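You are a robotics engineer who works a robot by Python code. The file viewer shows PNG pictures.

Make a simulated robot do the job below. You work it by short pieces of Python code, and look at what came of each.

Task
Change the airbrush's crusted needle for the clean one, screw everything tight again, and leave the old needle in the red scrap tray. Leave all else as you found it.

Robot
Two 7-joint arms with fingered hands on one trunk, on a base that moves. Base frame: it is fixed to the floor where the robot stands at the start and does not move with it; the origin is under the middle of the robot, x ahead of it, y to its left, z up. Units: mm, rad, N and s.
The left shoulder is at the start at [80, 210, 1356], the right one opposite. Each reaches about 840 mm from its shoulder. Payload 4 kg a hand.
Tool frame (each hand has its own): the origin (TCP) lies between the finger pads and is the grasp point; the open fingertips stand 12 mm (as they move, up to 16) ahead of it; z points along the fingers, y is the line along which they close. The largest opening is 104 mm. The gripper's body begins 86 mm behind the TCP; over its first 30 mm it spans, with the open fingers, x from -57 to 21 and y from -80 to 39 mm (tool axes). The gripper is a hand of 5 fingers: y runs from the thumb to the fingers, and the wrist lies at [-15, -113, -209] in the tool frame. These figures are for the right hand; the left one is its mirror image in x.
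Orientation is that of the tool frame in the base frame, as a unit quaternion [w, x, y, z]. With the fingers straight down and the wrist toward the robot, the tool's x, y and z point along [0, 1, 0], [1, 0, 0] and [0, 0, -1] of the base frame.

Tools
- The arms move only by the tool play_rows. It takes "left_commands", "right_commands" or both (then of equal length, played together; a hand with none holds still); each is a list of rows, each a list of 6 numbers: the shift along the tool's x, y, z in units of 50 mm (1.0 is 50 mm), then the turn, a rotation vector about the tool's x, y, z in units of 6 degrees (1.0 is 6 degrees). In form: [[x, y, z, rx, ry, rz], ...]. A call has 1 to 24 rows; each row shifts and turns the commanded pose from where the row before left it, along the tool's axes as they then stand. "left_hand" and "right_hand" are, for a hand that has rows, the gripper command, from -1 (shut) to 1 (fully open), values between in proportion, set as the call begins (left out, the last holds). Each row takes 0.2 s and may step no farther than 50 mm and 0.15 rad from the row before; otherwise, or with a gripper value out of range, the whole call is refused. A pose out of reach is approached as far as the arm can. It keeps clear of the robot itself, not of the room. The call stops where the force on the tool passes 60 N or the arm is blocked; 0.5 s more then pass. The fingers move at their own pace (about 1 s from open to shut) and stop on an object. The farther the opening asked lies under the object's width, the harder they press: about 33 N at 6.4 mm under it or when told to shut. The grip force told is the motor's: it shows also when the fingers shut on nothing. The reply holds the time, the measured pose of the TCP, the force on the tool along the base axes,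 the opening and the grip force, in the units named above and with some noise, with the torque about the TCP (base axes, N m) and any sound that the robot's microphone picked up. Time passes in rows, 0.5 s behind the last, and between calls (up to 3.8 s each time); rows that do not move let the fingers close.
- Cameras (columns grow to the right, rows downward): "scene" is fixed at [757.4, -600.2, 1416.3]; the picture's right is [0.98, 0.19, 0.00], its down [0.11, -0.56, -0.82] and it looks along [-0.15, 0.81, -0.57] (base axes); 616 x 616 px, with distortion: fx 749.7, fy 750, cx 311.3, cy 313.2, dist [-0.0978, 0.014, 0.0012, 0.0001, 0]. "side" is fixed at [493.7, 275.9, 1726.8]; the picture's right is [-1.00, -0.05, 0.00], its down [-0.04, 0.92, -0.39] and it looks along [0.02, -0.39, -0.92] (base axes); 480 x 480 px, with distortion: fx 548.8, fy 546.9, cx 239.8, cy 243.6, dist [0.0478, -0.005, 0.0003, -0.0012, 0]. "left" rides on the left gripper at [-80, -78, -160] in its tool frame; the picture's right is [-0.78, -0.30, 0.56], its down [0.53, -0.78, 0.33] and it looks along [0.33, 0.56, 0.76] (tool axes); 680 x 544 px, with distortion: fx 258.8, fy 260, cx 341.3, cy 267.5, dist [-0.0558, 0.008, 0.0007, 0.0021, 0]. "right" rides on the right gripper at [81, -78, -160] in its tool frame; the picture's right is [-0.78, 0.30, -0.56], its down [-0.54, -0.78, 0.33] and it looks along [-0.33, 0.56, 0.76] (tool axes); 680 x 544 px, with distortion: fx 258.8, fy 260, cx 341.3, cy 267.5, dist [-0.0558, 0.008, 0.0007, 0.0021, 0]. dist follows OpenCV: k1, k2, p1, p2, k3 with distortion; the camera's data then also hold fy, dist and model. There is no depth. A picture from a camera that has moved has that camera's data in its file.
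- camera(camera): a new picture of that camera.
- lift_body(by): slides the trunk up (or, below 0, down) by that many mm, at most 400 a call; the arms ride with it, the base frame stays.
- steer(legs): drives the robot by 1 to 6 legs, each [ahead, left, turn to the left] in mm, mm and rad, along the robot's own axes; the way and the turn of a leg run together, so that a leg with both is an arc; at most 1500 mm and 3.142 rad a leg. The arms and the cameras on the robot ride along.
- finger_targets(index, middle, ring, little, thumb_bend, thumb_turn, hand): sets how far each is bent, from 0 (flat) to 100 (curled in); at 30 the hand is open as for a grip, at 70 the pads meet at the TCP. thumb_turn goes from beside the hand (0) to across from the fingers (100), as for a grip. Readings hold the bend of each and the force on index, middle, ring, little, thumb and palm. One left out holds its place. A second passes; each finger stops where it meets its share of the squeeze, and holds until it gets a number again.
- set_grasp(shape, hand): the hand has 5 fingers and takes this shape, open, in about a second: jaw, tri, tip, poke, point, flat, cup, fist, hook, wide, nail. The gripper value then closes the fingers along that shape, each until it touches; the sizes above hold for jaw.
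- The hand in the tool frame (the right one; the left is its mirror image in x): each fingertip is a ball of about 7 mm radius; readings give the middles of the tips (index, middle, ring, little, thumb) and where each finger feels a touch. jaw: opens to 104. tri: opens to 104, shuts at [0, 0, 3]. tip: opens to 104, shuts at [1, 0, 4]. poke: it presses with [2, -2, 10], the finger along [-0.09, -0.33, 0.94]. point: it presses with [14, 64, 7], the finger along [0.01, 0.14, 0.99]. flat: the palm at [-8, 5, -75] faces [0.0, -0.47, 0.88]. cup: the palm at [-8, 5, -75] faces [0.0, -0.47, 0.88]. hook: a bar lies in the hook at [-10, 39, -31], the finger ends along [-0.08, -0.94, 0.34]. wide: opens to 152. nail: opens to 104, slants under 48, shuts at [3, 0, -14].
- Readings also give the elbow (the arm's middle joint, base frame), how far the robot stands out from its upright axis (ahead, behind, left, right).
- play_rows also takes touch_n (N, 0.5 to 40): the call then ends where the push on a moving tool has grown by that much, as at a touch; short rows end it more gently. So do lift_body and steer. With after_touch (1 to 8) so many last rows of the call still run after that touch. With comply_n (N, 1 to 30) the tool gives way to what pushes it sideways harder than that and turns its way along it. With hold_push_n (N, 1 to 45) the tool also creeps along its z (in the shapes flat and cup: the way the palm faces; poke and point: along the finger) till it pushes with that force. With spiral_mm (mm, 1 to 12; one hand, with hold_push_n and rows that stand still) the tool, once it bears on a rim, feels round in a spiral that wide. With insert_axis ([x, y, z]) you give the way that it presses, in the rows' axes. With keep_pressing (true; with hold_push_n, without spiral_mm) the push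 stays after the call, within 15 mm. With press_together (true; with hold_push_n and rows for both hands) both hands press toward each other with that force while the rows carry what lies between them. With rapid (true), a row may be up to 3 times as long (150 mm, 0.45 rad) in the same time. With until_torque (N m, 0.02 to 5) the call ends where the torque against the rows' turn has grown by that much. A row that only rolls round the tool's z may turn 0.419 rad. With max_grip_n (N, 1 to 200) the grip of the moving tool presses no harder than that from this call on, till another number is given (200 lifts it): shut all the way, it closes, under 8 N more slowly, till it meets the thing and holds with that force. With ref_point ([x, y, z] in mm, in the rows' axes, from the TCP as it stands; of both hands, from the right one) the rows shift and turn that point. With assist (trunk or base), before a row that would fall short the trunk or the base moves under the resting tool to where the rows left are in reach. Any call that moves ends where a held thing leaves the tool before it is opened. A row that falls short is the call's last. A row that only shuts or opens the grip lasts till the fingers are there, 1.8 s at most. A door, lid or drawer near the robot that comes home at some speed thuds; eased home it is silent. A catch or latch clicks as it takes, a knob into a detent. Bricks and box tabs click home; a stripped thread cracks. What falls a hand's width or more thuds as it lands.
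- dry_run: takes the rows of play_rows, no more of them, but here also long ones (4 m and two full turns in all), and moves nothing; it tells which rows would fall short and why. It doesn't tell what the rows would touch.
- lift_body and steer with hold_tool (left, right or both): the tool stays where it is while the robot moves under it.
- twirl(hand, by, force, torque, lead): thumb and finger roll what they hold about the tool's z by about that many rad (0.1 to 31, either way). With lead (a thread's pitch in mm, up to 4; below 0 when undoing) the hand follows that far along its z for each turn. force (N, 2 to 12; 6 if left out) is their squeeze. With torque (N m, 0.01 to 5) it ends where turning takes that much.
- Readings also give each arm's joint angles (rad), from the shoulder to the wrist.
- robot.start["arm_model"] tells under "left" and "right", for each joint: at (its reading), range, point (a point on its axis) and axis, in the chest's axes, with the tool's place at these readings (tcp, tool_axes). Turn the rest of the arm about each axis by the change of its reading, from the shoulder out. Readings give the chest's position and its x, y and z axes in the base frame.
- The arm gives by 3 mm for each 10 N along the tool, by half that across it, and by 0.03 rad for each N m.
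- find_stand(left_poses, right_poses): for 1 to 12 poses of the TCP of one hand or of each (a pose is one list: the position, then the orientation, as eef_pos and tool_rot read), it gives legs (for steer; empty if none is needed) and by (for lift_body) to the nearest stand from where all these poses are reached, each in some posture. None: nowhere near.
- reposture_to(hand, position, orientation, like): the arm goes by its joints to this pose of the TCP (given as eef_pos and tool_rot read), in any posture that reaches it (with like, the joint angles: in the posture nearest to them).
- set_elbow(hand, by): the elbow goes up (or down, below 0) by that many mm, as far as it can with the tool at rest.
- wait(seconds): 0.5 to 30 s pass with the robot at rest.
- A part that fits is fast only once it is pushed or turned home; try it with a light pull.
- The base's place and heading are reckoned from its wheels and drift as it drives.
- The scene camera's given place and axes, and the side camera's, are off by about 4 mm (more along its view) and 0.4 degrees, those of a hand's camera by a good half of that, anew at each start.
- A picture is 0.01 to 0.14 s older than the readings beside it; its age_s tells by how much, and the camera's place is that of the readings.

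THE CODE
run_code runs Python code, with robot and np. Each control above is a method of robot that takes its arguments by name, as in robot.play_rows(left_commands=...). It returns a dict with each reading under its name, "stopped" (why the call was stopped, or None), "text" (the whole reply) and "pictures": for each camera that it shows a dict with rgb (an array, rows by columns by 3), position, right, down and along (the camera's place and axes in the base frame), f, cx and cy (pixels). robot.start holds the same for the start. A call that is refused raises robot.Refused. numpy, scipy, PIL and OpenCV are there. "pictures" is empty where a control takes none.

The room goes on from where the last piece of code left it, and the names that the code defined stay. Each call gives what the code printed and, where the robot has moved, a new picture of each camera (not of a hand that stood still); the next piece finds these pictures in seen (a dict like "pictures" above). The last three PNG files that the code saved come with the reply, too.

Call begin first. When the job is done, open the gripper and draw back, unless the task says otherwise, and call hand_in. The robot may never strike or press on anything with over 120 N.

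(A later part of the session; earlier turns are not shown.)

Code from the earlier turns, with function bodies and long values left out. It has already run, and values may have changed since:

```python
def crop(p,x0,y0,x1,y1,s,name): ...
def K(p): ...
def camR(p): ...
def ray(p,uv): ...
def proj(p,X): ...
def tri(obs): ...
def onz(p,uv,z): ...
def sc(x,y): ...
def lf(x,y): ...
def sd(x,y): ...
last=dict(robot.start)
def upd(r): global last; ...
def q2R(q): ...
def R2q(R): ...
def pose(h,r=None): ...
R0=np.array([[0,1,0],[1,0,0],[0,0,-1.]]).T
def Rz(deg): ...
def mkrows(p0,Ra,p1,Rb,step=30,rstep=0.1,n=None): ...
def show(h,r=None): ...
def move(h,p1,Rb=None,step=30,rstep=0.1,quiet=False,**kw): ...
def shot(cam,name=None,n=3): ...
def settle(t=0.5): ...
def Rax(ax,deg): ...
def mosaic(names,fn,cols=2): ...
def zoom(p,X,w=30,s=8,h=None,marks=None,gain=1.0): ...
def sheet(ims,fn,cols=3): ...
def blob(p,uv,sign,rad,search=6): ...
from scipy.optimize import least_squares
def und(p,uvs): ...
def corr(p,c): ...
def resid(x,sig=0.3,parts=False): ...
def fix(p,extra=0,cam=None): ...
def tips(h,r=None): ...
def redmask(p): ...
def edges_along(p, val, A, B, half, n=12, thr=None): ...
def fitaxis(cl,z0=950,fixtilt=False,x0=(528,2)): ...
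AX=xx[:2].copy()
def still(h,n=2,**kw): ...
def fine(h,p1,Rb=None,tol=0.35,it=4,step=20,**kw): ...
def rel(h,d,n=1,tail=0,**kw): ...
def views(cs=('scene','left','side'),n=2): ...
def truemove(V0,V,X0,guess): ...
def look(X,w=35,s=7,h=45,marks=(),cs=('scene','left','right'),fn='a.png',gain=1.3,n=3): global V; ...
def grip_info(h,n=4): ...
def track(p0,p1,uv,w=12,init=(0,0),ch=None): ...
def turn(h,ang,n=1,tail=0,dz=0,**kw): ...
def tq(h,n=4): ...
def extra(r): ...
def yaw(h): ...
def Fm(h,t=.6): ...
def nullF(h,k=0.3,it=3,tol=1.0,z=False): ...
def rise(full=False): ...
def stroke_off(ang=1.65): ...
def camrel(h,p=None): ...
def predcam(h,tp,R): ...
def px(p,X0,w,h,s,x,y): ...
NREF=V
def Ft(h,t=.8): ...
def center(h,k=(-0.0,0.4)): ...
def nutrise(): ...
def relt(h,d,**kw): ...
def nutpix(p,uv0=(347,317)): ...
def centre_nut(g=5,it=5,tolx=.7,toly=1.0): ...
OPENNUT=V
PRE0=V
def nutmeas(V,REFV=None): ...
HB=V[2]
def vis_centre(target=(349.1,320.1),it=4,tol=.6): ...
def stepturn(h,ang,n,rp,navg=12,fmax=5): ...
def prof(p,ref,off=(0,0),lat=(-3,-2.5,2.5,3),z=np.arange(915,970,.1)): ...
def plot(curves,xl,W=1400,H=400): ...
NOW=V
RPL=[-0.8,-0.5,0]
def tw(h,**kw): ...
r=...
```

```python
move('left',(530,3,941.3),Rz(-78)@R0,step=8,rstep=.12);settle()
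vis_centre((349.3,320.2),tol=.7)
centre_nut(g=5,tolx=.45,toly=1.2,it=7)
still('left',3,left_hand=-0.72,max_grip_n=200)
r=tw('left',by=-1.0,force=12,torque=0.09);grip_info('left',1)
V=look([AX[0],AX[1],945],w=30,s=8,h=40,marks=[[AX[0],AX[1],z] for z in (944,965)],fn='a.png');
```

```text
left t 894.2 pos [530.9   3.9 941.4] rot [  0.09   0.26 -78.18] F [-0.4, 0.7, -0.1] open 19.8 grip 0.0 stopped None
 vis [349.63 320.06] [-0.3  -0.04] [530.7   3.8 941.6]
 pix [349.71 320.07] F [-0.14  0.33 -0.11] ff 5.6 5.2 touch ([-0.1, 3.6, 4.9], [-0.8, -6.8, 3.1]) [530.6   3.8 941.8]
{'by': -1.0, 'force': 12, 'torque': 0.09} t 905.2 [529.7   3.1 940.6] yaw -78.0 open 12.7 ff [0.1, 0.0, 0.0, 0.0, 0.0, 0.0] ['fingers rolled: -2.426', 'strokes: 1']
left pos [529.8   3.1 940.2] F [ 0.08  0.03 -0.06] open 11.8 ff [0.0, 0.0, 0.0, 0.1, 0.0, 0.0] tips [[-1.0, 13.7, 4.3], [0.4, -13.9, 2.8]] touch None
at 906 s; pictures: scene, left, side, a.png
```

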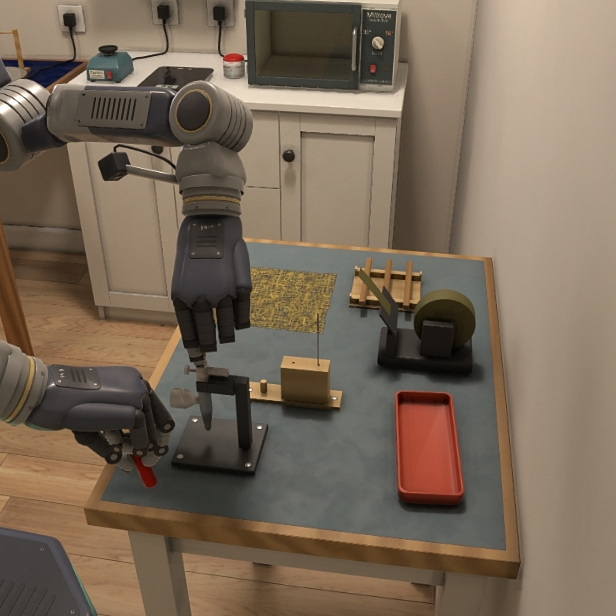

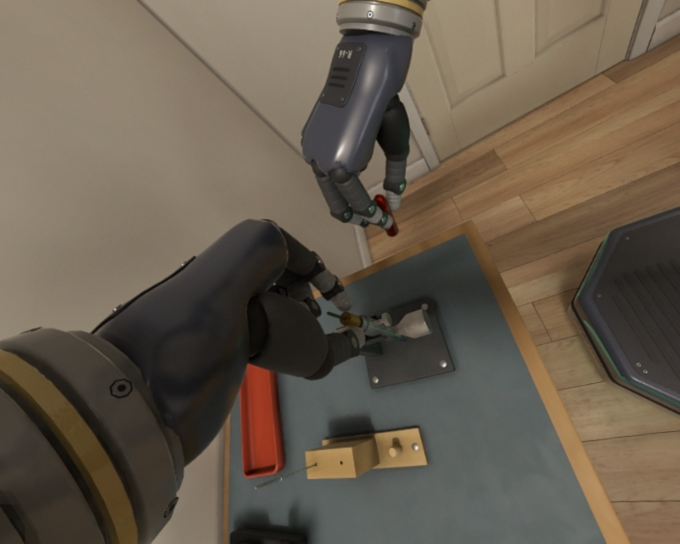

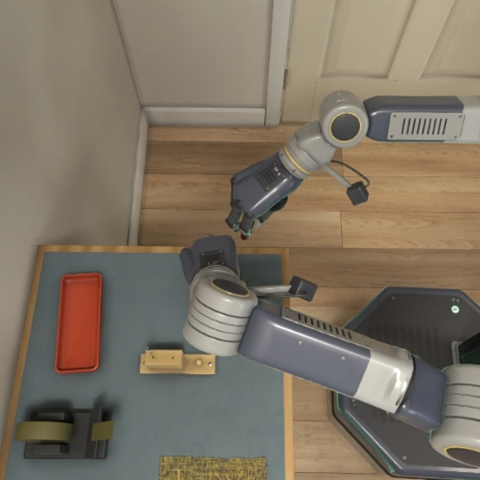

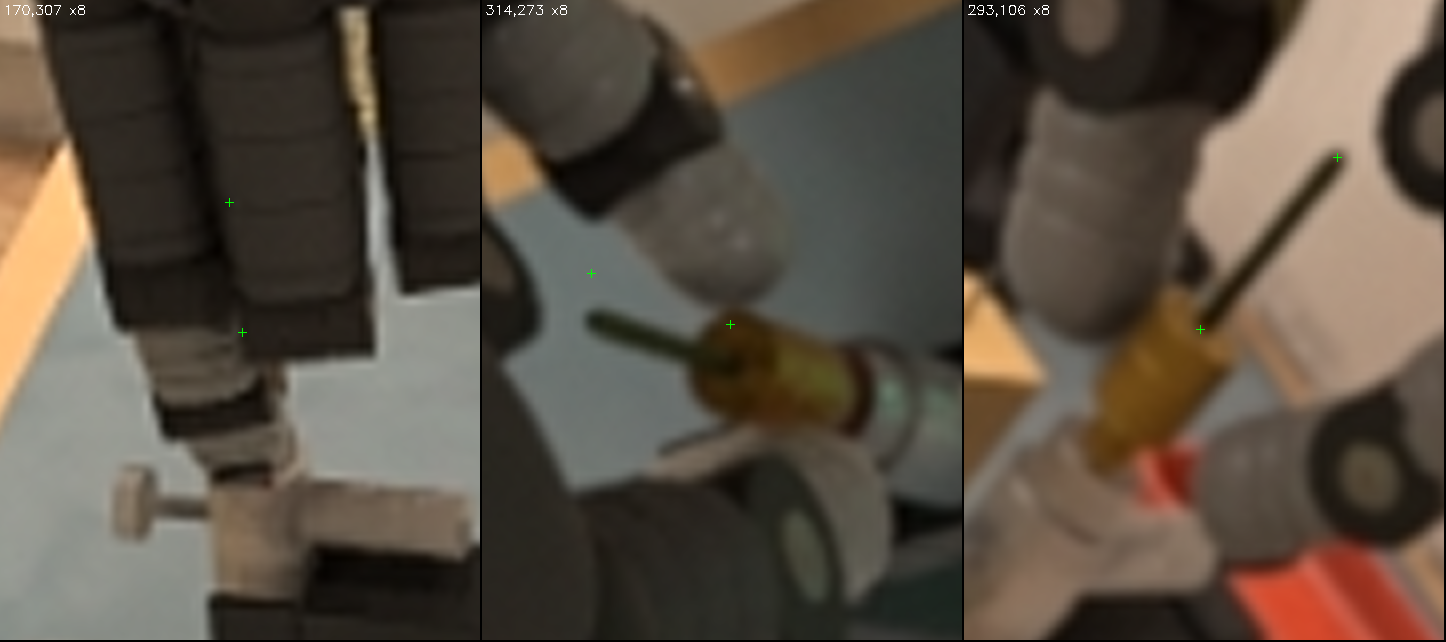

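```python
def nutedge(p,ref=None):
    ref=ref or NREF[2]
    off=track(ref,p,proj(ref,[AX[0]-20,AX[1],905]),10,proj(p,[AX[0]-20,AX[1],905])*0)
    z,f=prof(p,ref,off+np.array([1.5,1.2]),lat=(-3.2,-2.8,2.8,3.2));y=f[2]/f[0]
    z0,f0=prof(ref,ref,np.array([1.5,1.2]),lat=(-3.2,-2.8,2.8,3.2));y0=f0[2]/f0[0]
    out=[]
    for lo,hi in ((947.5,952),(928.5,933)):
        m=(z>lo)&(z<hi)
        def ff(x): return np.interp(z[m]+x[0]-5,z,y)*x[1]+x[2]-y0[m]
        out.append(round(least_squares(ff,[5.03,1,0]).x[0]-5,2))
    zt,ft=prof(p,ref,off+np.array([1.5,1.2]),lat=(-.4,0,.4),z=np.arange(955,975,.05));g=ft.mean(0);th=(g[:100].mean()+g[-60:].mean())/2
    return out,'tail',round(float(zt[np.argmax(g>th)]),2),off.round(2)
for nm,p in [('NREF',NREF[2]),('OPEN',OPENNUT[2]),('NOW',NOW[2]),('HB',HB),('cur',V[2])]: print(nm,nutedge(p))
```

```text
NREF ([np.float64(-0.0), np.float64(-0.0)], 'tail', 965.25, array([0., 0.]))
OPEN ([np.float64(0.04), np.float64(0.24)], 'tail', 955.0, array([-0.31, -0.35]))
NOW ([np.float64(-0.04), np.float64(-0.45)], 'tail', 955.0, array([-0.27, -0.36]))
HB ([np.float64(0.02), np.float64(-0.0)], 'tail', 965.35, array([0.02, 0.01]))
cur ([np.float64(-0.11), np.float64(0.62)], 'tail', 955.9, array([-0.06, -0.4 ]))
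at 906 s; pictures: none, as the robot has not moved
```

```python
still('left',3,left_hand=-0.65,max_grip_n=200)
vis_centre((349.6,320.2),tol=.7)
centre_nut(g=5,tolx=.4,toly=1.2,it=7)
def st(h):
    ff=last[h+'_finger forces'];R=pose(h)[1]
    print(round(yaw(h)),pose(h)[0],'T',last[h+'_torque'],'F',(R.T@np.array(last.get(h+'_mean force',last[h+'_contact_force']))).round(1),'ff',ff[0],ff[1],ff[4],'open',last[h+'_opening'],'tips',np.array(last[h+'_fingertips'])[[0,4],:2].tolist(),last['stopped'],extra(last))
    return ff[4]>2 and np.linalg.norm(last[h+'_contact_force'])<9
still('left',3,left_hand=-1,max_grip_n=200)
if st('left'):
    for i in range(5):
        turn('left',-0.15,1,ref_point=RPL)
        if not st('left'): break
        settle(.5)
        if not st('left'): break
still('left',4,left_hand=-0.62,max_grip_n=200);show('left')
V=look([AX[0],AX[1],945],w=30,s=8,h=40,marks=[[AX[0],AX[1],z] for z in (944,965)],fn='a.png');print(nutedge(V[2]))
```

```text
vis [349.69 320.08] [-0.11  0.05] [529.6   3.1 940.3]
 pix [349.7  320.09] F [ 1.   -0.29 -0.36] ff 4.5 5.0 touch ([-1.0, 4.4, 4.8], [-1.6, -5.9, 3.7]) [529.9   3.4 940.3]
 pix [349.83 320.67] F [-1.16  0.62 -0.54] ff 3.2 2.6 touch ([0.3, 3.8, 3.9], [0.8, -5.4, 2.8]) [528.4   1.2 941.7]
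 pix [348.98 320.61] F [0.48 0.58 0.05] ff 5.9 5.3 touch ([-0.5, 3.6, 3.8], [-1.4, -7.4, 2.4]) [529.    0.7 941.1]
 pix [349.67 320.83] F [-0.42 -1.42 -0.18] ff 2.9 4.0 touch ([0.1, 4.4, 4.1], [-0.6, -5.1, 2.8]) [529.6   2.7 942.3]
 pix [348.38 319.88] F [-0.7  -1.31 -0.46] ff 2.6 3.7 touch ([0.6, 5.0, 4.3], [0.0, -4.9, 3.4]) [529.4   3.2 940.5]
 pix [348.78 318.6 ] F [ 0.46  2.13 -0.3 ] ff 6.4 4.3 touch ([-1.3, 4.8, 5.2], [-1.2, -4.9, 2.8]) [529.5   3.6 941.3]
 pix [349.23 318.12] F [ 0.99  2.14 -0.03] ff 6.3 4.4 touch ([-1.1, 5.7, 5.5], [-0.8, -5.3, 3.5]) [530.9   3.1 941.4]
-78 [530.5   4.6 942.6] T [-0.08, -0.04, 0.0] F [-1.2 -2.7 -0.6] ff 0.1 0.0 5.6 open 4.7 tips [[-7.8, -24.4], [4.1, 11.5]] None []
-69 [530.9   4.5 942.5] T [-0.1, 0.03, -0.04] F [ 4.7 -3.8 -1.3] ff 0.0 0.0 3.7 open 6.1 tips [[-7.9, -24.7], [1.7, 15.5]] None []
-69 [530.9   4.5 942.5] T [-0.05, 0.06, 0.0] F [ 4.2 -3.1 -1.6] ff 0.0 0.0 3.8 open 6.7 tips [[-7.9, -24.7], [1.7, 15.5]] None []
-61 [531.    4.6 942.6] T [-0.1, 0.01, -0.01] F [ 3.4 -3.1 -1. ] ff 0.1 0.0 2.2 open 6.7 tips [[-8.6, -26.3], [2.3, 16.7]] None []
-61 [531.6   4.1 941.6] T [-0.11, 0.01, 0.0] F [ 4.1 -3.1 -1.7] ff 0.0 0.0 1.8 open 6.8 tips [[-8.6, -26.3], [2.3, 16.7]] None []
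left t 954.0 pos [524.5  16.7 948.5] rot [ -0.85  -0.68 -61.04] F [-21.4, 27.1, 18.2] open 10.0 grip 0.0 stopped None
([np.float64(-0.43), np.float64(-0.56)], 'tail', 955.0, array([3.35, 3.85]))
at 955 s; pictures: scene, right, left, side, a.png
```

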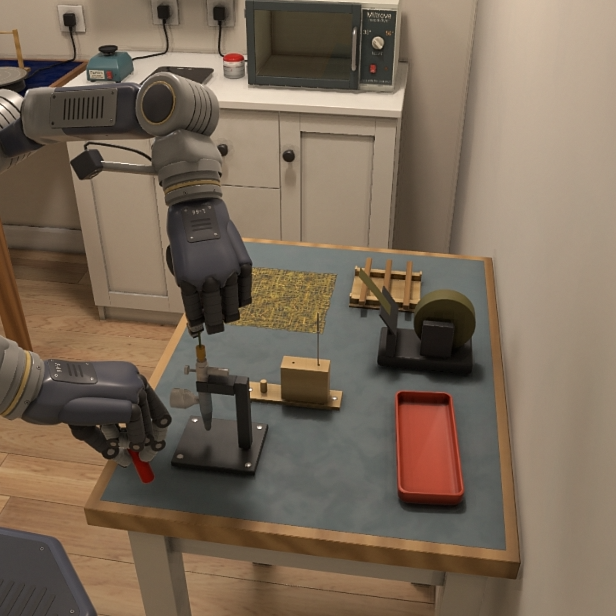

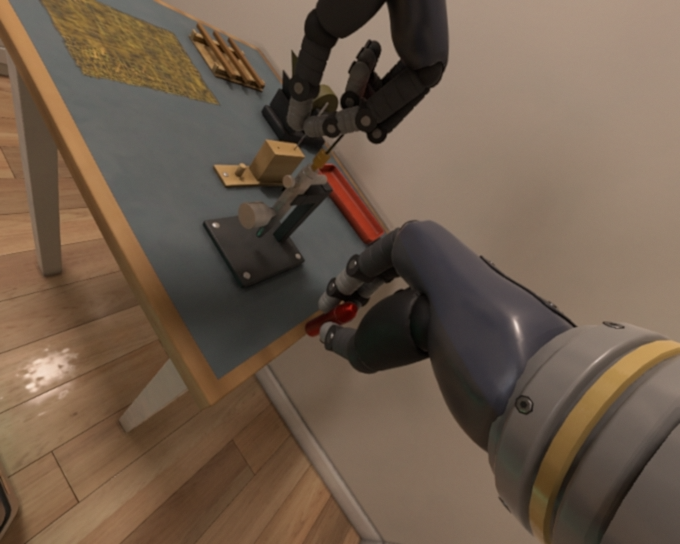

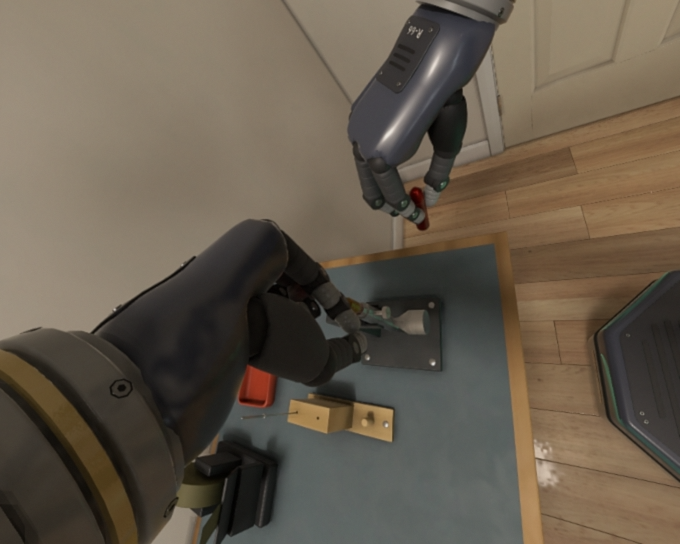

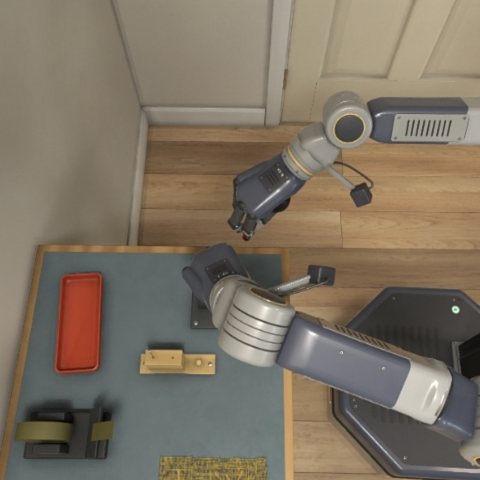

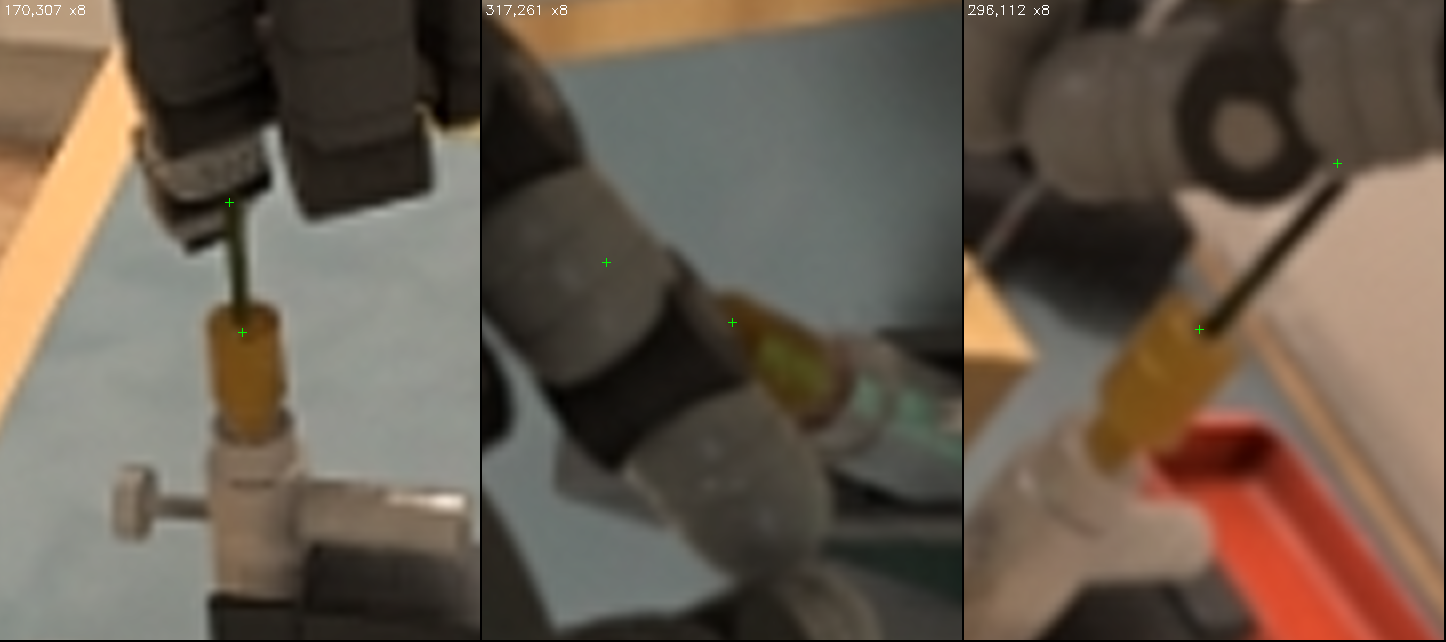

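```python
print(last['left_fingertips'],last['left_finger forces'],Fm('left'))
for i in range(4):
    rel('left',(-2,3,9),n=2,tail=1);print(pose('left')[0],Fm('left'),last['left_fingertips'][0],last['left_opening'],extra(last))
V=look([AX[0],AX[1],955],w=30,s=8,h=40,marks=[[AX[0],AX[1],z] for z in (944,965)],fn='a.png');print(nutedge(V[2]))
```

```text
[[-3.8, -5.8, -2.7], [9.3, -3.2, -47.9], [24.4, -6.5, -55.0], [35.9, -7.9, -61.3], [0.0, -17.9, 2.5]] [37.8, 0.0, 0.0, 0.0, 0.1, 0.0] [-21.06  26.26  16.38]
[529.    5.7 950.8] [-0.02  0.09  0.21] [0.1, 17.0, 3.8] 20.4 []
[525.6   7.8 959.7] [ 0.02 -0.08 -0.06] [0.1, 17.0, 3.8] 20.4 []
[524.4  10.9 968.3] [-0.05  0.09  0.04] [0.1, 17.0, 3.8] 20.4 []
[521.7  13.8 976.7] [ 0.17  0.04 -0.14] [0.1, 17.0, 3.8] 20.4 []
([np.float64(-0.07), np.float64(-0.11)], 'tail', 964.8, array([-0.05, -0.31]))
at 963 s; pictures: scene, right, left, side, a.png
```

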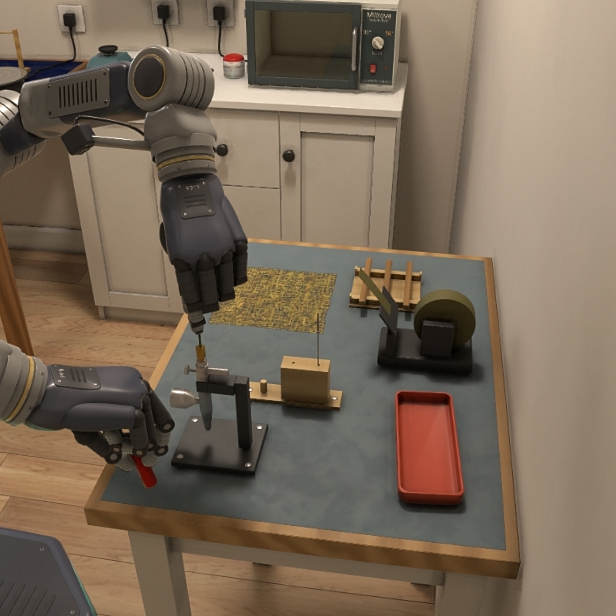

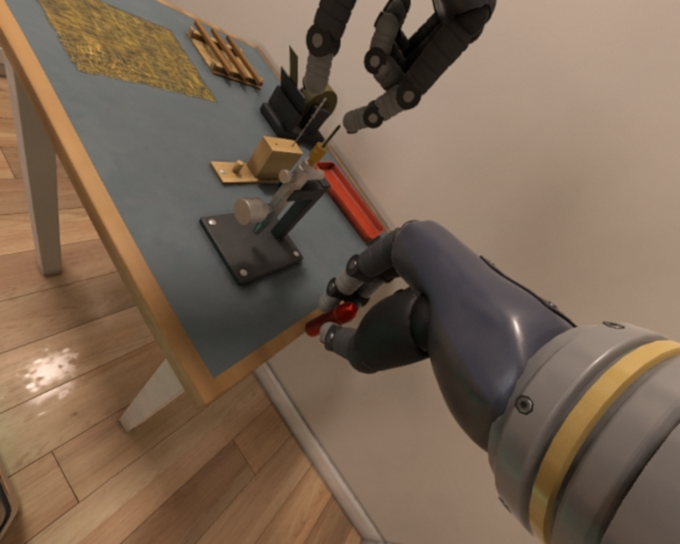

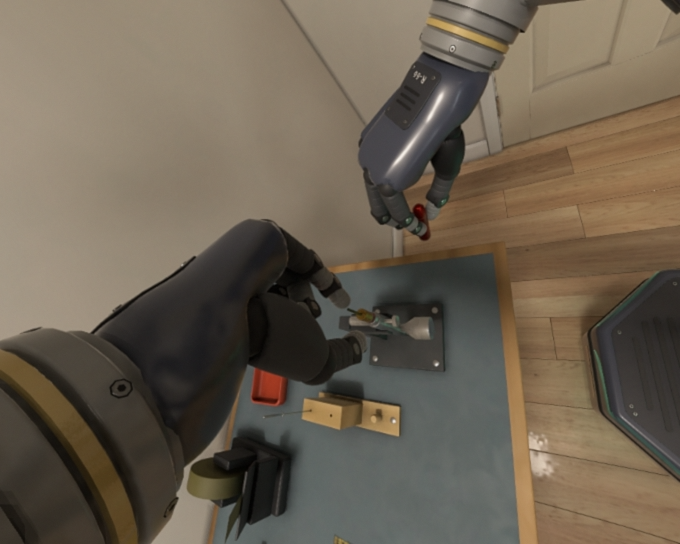

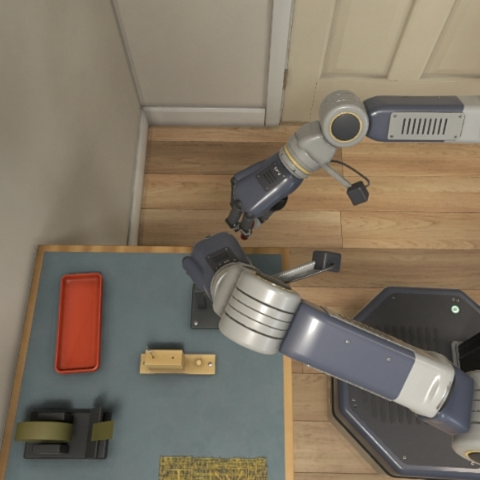

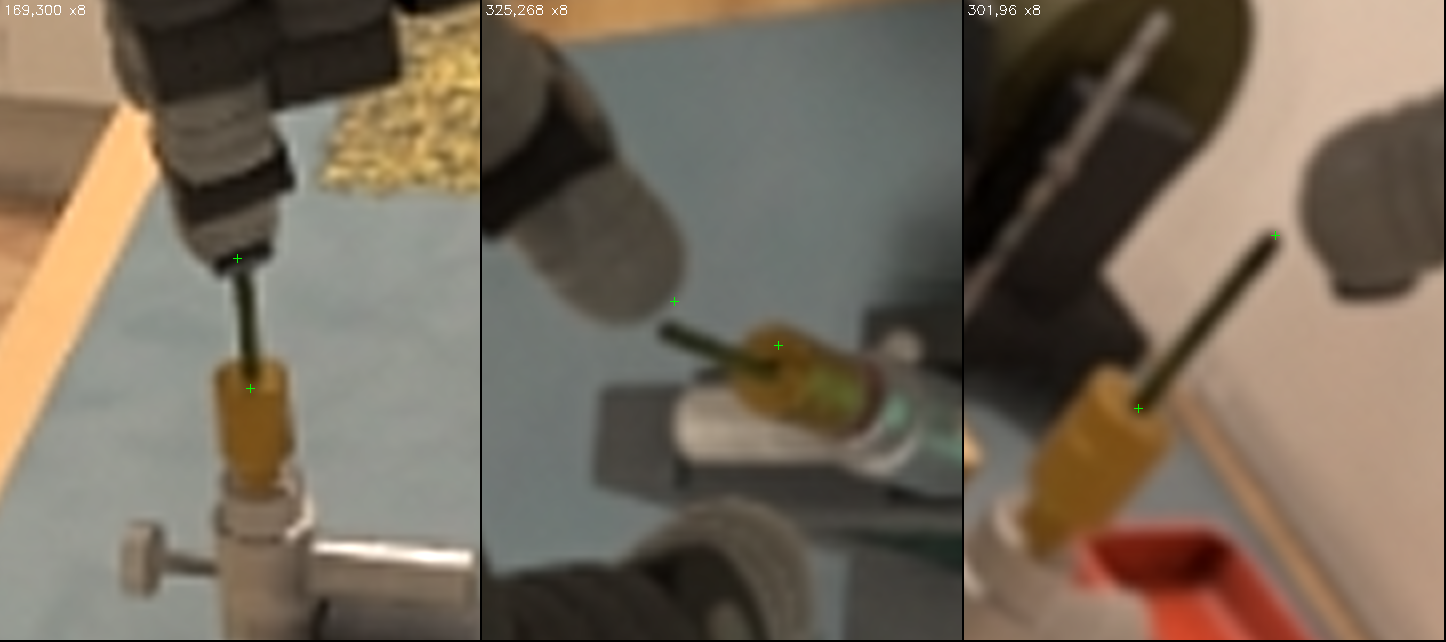

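```python
def centre_nut(g=4,it=6,tolx=.6,toly=1.4,opn=-0.7):
    # ends with the fingers shut lightly if centred, else raises
    for i in range(it):
        u=nutpix(shot('left',n=2))
        still('left',8,left_hand=-1,max_grip_n=g);f=Ft('left',1.2);t=last.get('left_touch')
        print(' pix',u.round(2),'F',f.round(2),'ff',last['left_finger forces'][0],last['left_finger forces'][4],'touch',t and (t[0],t[4]),pose('left')[0])
        if abs(f[0])<tolx and abs(f[1])<toly: return True
        still('left',4,left_hand=opn,max_grip_n=g)
        relt('left',(np.clip(-.6*f[0],-1.5,1.5),np.clip(.3*f[1],-1.2,1.2),0),tail=1)
    raise RuntimeError('not centred')
move('left',(530,3,977),Rz(-60)@R0,step=8);settle()
move('left',(530,3,941.3),Rz(-60)@R0,step=8,touch_n=3);settle();show('left')
vis_centre((349.4,320.3),tol=.7)
centre_nut()
still('left',4,left_hand=-0.72,max_grip_n=200)
for by in (-4,-4,4,4,-4):
    r=tw('left',by=by,force=12,torque=0.025);u=nutpix(shot('left',n=1));print(u)
    if np.linalg.norm(u-[349.4,320.3])>2.2: still('left',4,left_hand=-0.65);vis_centre((349.4,320.3),tol=.7)
```

```text
left t 963.9 pos [530.    4.  977.1] rot [ -0.17   0.17 -59.98] F [0.8, 1.0, -0.3] open 20.4 grip 0.0 stopped None
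left t 966.2 pos [530.4   3.6 941.8] rot [  0.25   0.08 -59.98] F [-1.0, 0.2, -0.6] open 20.4 grip 0.1 stopped None
left t 966.7 pos [530.5   3.7 942.1] rot [  0.17   0.   -59.98] F [-0.4, -0.1, 0.5] open 20.4 grip 0.0 stopped None
 vis [349.22 319.05] [-0.19  0.95] [530.5   3.7 942.1]
 vis [349.62 319.98] [-0.26  0.13] [528.4   3.  942.2]
 pix [349.59 319.96] F [-1.04  1.1   0.13] ff 5.5 4.1 touch ([0.3, 4.4, 5.3], [1.2, -5.7, 3.0]) [529.7   3.2 942.4]
 pix [350.01 320.48] F [-0.28 -0.69  0.07] ff 3.4 4.2 touch ([-1.3, 4.3, 3.9], [-0.1, -4.6, 2.9]) [528.6   3.8 943. ]
{'by': -4, 'force': 12, 'torque': 0.025} t 990.0 [529.3   3.2 942.8] yaw -60.0 open 14.6 ff [0.0, 0.0, 0.0, 0.0, 0.1, 0.0] ['fingers rolled: -4.346', 'strokes: 4']
[349.988 320.725]
{'by': -4, 'force': 12, 'torque': 0.025} t 999.1 [529.3   3.3 942.8] yaw -60.0 open 14.3 ff [0.1, 0.1, 0.0, 0.0, 0.1, 0.0] ['fingers rolled: -4.067', 'strokes: 3']
[349.715 320.561]
{'by': 4, 'force': 12, 'torque': 0.025} t 1006.4 [530.2   2.8 942. ] yaw -60.0 open 13.2 ff [0.0, 0.1, 0.0, 0.0, 0.0, 0.0] ['fingers rolled: 4.869', 'strokes: 2']
[350.555 320.523]
{'by': 4, 'force': 12, 'torque': 0.025} t 1013.7 [530.2   2.8 941.9] yaw -60.0 open 13.4 ff [0.0, 0.0, 0.1, 0.0, 0.1, 0.0] ['fingers rolled: 4.084', 'strokes: 2']
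[350.538 320.834]
{'by': -4, 'force': 12, 'torque': 0.025} t 1023.0 [530.1   2.5 941.9] yaw -60.0 open 9.0 ff [0.0, 0.1, 0.0, 0.0, 0.1, 0.0] ['fingers rolled: -4.294', 'strokes: 3']
[349.674 320.942]
at 1023 s; pictures: scene, left, side
```

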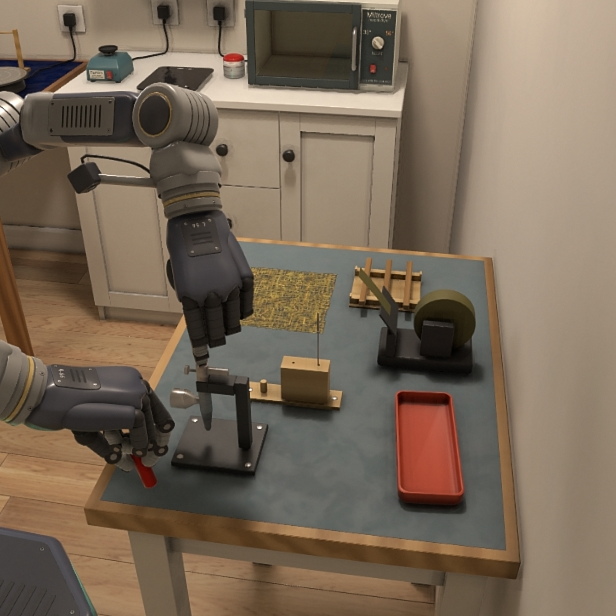

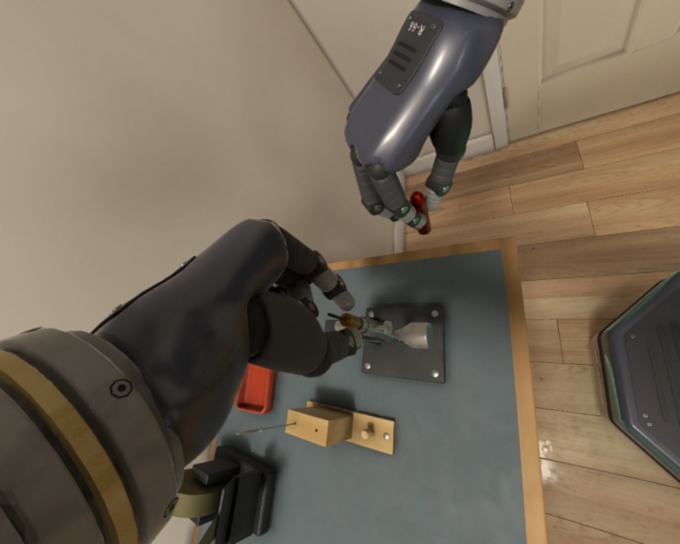

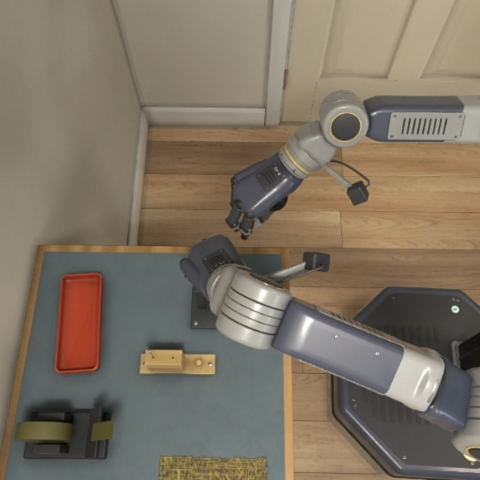

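```python
still('left',4,left_hand=-0.65,max_grip_n=200);vis_centre((349.4,320.3),tol=.7)
rel('left',(0,0,17),n=3,tail=2);show('left')
V=views(('scene','left','right'),4);print(nutedge(V[2]))
for g in (-0.76,-0.88):
    still('left',8,left_hand=g,max_grip_n=3)
V=look([AX[0],AX[1],955],w=30,s=8,h=40,marks=[[AX[0],AX[1],z] for z in (944,965)],fn='a.png');
sheet([zoom(c,(352,320),22,12,18,gain=1.8) for c in (PRE0[1],V[1])],'b.png',2)
```

```text
vis [350.23 320.66] [-0.55 -0.59] [530.2   2.7 941.9]
 vis [348.84 320.1 ] [0.39 0.37] [528.8   3.4 942.3]
left t 1026.3 pos [528.6   1.9 958.6] rot [  0.25  -0.08 -59.98] F [0.5, 0.3, 0.4] open 14.6 grip 0.1 stopped None
([np.float64(-0.53), np.float64(0.89)], 'tail', 965.5, array([-0.04, -0.31]))
at 1031 s; pictures: scene, left, side, a.png, b.png
```

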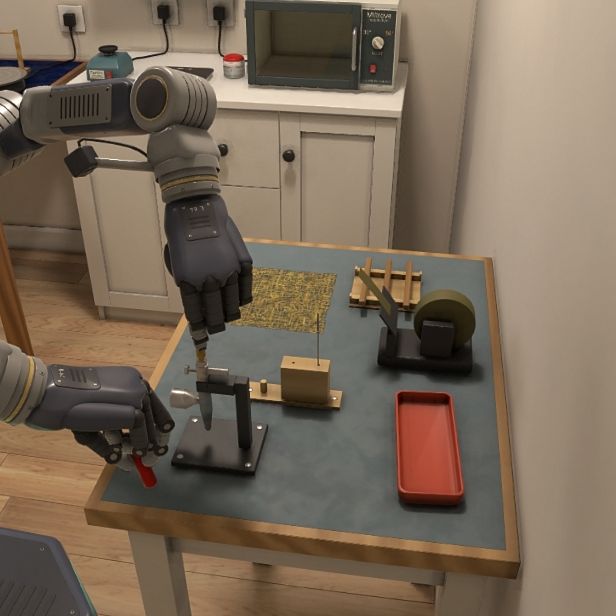

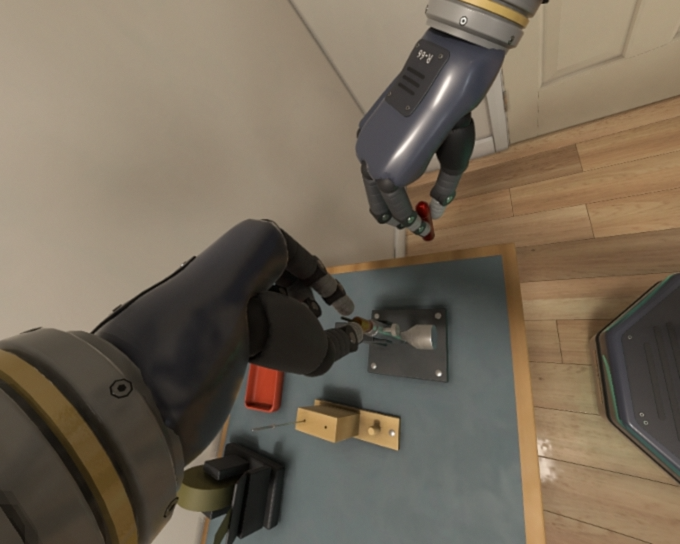

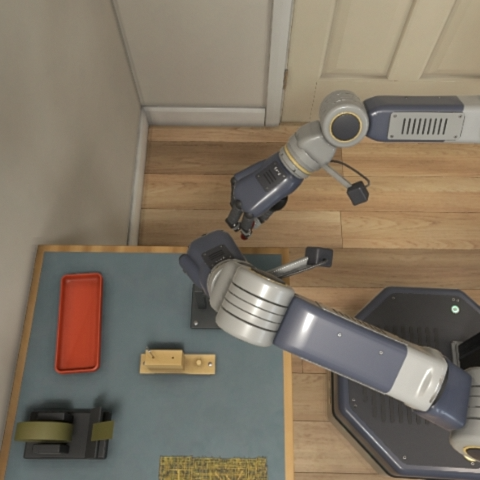

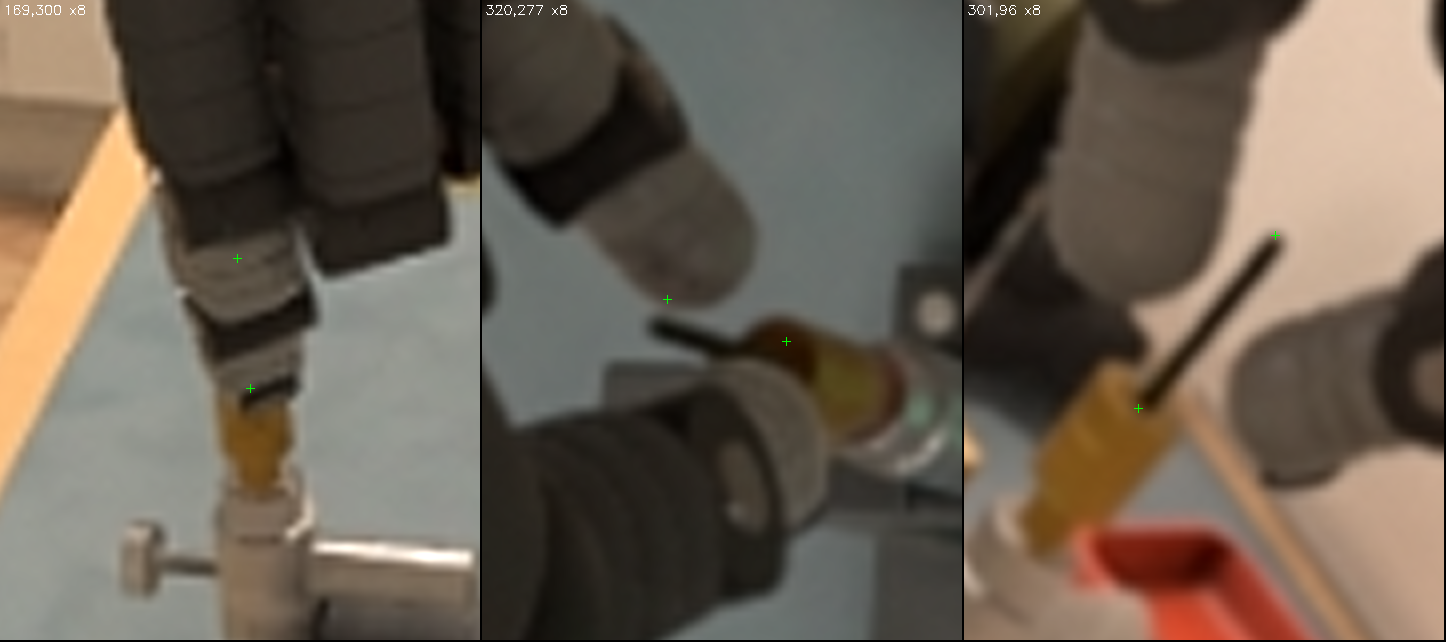

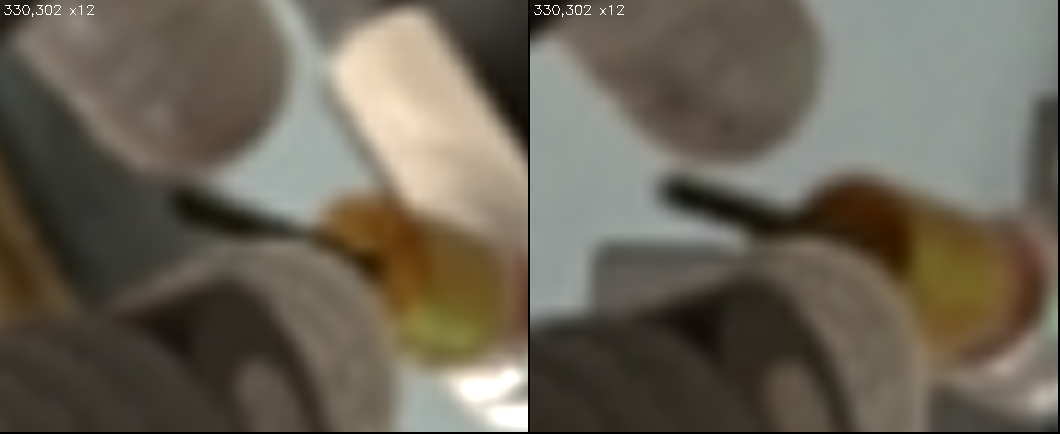

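```python
PRE1=V
still('left',8,left_hand=-1,max_grip_n=3);grip_info('left',1);print(Ft('left'))
still('left',6,left_hand=-1,max_grip_n=4.5);grip_info('left',1);f=Ft('left');print(f)
ims=[]
V=views(('left','right'),2);ims+=[zoom(c,[AX[0],AX[1],958],25,7,30,gain=1.5) for c in V]
if abs(f[0])<1.3 and last['left_finger forces'][0]>2:
  for i in range(3):
    r=rel('left',(0,0,2),n=2);grip_info('left',1);f=Ft('left');print(f,extra(r))
    V=views(('left','right'),2);ims+=[zoom(c,[AX[0],AX[1],958],25,7,30,gain=1.5) for c in V]
    if np.linalg.norm(f)>2.6: break
sheet(ims[0::2]+ims[1::2],'a.png',len(ims)//2)
```

```text
left pos [528.5   1.6 958.4] F [-0.23 -1.24  0.26] open 0.0 ff [3.6, 0.1, 0.0, 0.0, 2.6, 0.0] tips [[-1.7, 5.1, 3.7], [-0.6, -8.1, 3.0]] touch [[0.0, -0.7, 3.5], None, None, None, [1.4, -2.2, 3.7]]
[-0.395  0.443  0.288]
left pos [528.5   1.5 958.5] F [-0.4  -1.17  0.05] open 0.0 ff [4.3, 0.1, 0.0, 0.0, 3.1, 0.0] tips [[-0.9, 4.2, 3.6], [-0.4, -8.3, 2.6]] touch [[0.4, -0.2, 4.0], None, None, None, [2.2, -1.7, 2.7]]
[-1.377  1.064 -0.047]
at 1036 s; pictures: scene, left, side, a.png
```

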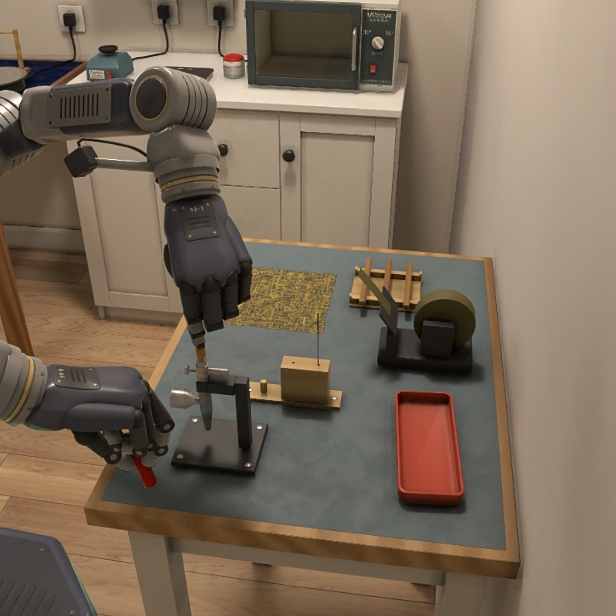

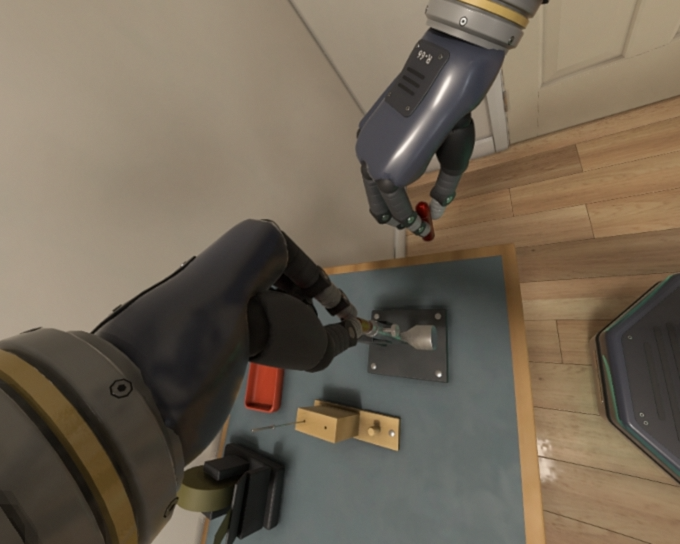

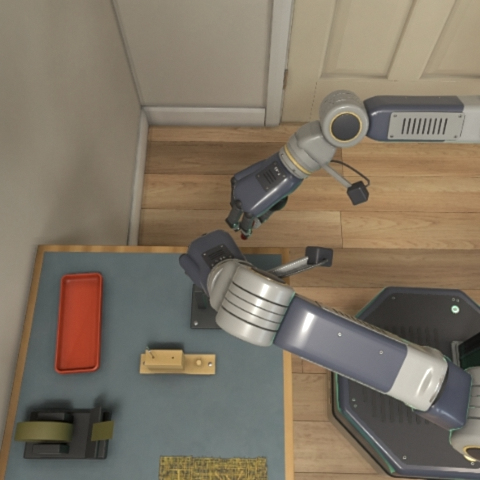

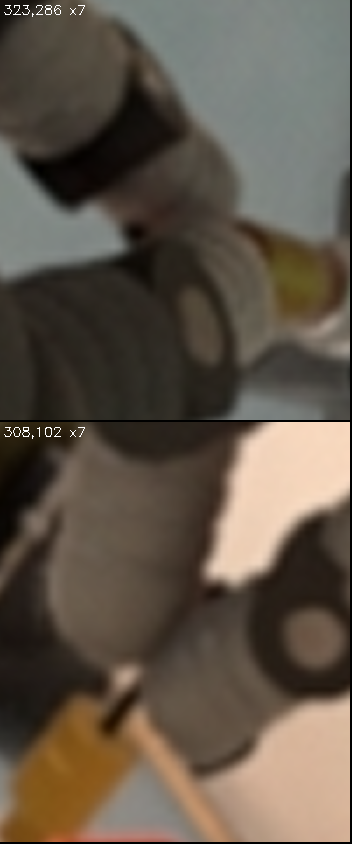

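```python
def pinch_thin(it=6,tolx=.45,toly=1.0,g=3,g2=4.5):
    for i in range(it):
        still('left',8,left_hand=-1,max_grip_n=g)
        f=Ft('left',1.5);t=last.get('left_touch');ff=last['left_finger forces']
        tx=(t[0][0]+t[4][0])/2 if t and t[0] and t[4] else None
        print(' F',f.round(2),'ff',ff[0],ff[4],'touch',t and (t[0],t[4]),pose('left')[0])
        if tx is not None and abs(f[0])<tolx and abs(f[1])<toly and abs(tx+.8)<1.2: return True
        still('left',5,left_hand=-0.85,max_grip_n=g)
        dx=-.5*f[0]+(0 if tx is None else .35*(tx+.8))
        relt('left',(np.clip(dx,-1.5,1.5),np.clip(.35*f[1],-1,1),0),tail=1)
    raise RuntimeError('not centred')
still('left',5,left_hand=-0.85,max_grip_n=3);relt('left',(1.0,.4,-0.5),tail=1)
pinch_thin()
still('left',6,left_hand=-1,max_grip_n=4.5);f=Ft('left');print(f)
ims=[]
V=views(('left','right'),2);ims+=[zoom(c,[AX[0],AX[1],958],25,7,30,gain=1.5) for c in V]
if abs(f[0])<1.3 and last['left_finger forces'][0]>2:
  for i in range(4):
    r=rel('left',(0,0,2),n=2);grip_info('left',1);f=Ft('left');print(f,extra(r))
    V=views(('left','right'),2);ims+=[zoom(c,[AX[0],AX[1],958],25,7,30,gain=1.5) for c in V]
    if np.linalg.norm(f)>2.6: break
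sheet(ims[0::2]+ims[1::2],'a.png',len(ims)//2)
```

```text
F [-0.93  1.75 -0.02] ff 5.5 3.7 touch ([0.2, -0.3, 4.6], [0.0, -3.1, 3.0]) [530.1   2.4 960. ]
 F [ 1.56 -1.24 -0.24] ff 2.8 4.2 touch ([-3.6, 1.2, 5.3], [-2.0, -0.9, 2.5]) [531.9   4.3 959.7]
 F [ 0.44 -1.3  -0.17] ff 3.5 5.0 touch ([-1.6, 1.1, 4.3], [-1.2, -1.0, 4.3]) [531.6   3.4 960.4]
 F [-0.31 -0.    0.14] ff 3.6 3.6 touch ([0.1, 1.0, 3.8], [0.4, -0.3, 3.9]) [528.9   3.4 960.4]
[-0.138 -0.102  0.28 ]
left pos [529.2   3.1 961.7] F [-0.08 -0.21 -1.29] open 0.1 ff [3.1, 0.0, 0.1, 0.0, 3.0, 0.0] tips [[-1.1, 5.9, 4.1], [-0.5, -7.3, 3.3]] touch [[0.5, 1.9, 3.8], None, None, None, [0.5, -1.9, 2.7]]
[-0.437 -0.486  1.8  ] []
left pos [529.9   2.9 963.4] F [-0.76 -0.25 -1.87] open 0.1 ff [4.3, 0.0, 0.0, 0.1, 4.3, 0.0] tips [[-2.0, 5.0, 5.6], [-0.9, -6.3, 3.3]] touch [[0.6, 0.5, 5.1], None, None, None, [0.4, -1.1, 4.3]]
[-0.745  0.199  1.577] []
left pos [528.6   1.9 965.1] F [-1.36 -0.12 -1.76] open 0.1 ff [4.2, 0.1, 0.0, 0.0, 4.6, 0.1] tips [[-1.0, 5.3, 4.2], [-0.7, -7.7, 4.0]] touch [[-0.3, 0.6, 3.9], None, None, None, [0.4, -1.3, 4.0]]
[-2.073 -0.674  1.616] []
at 1069 s; pictures: scene, left, side, a.png
```

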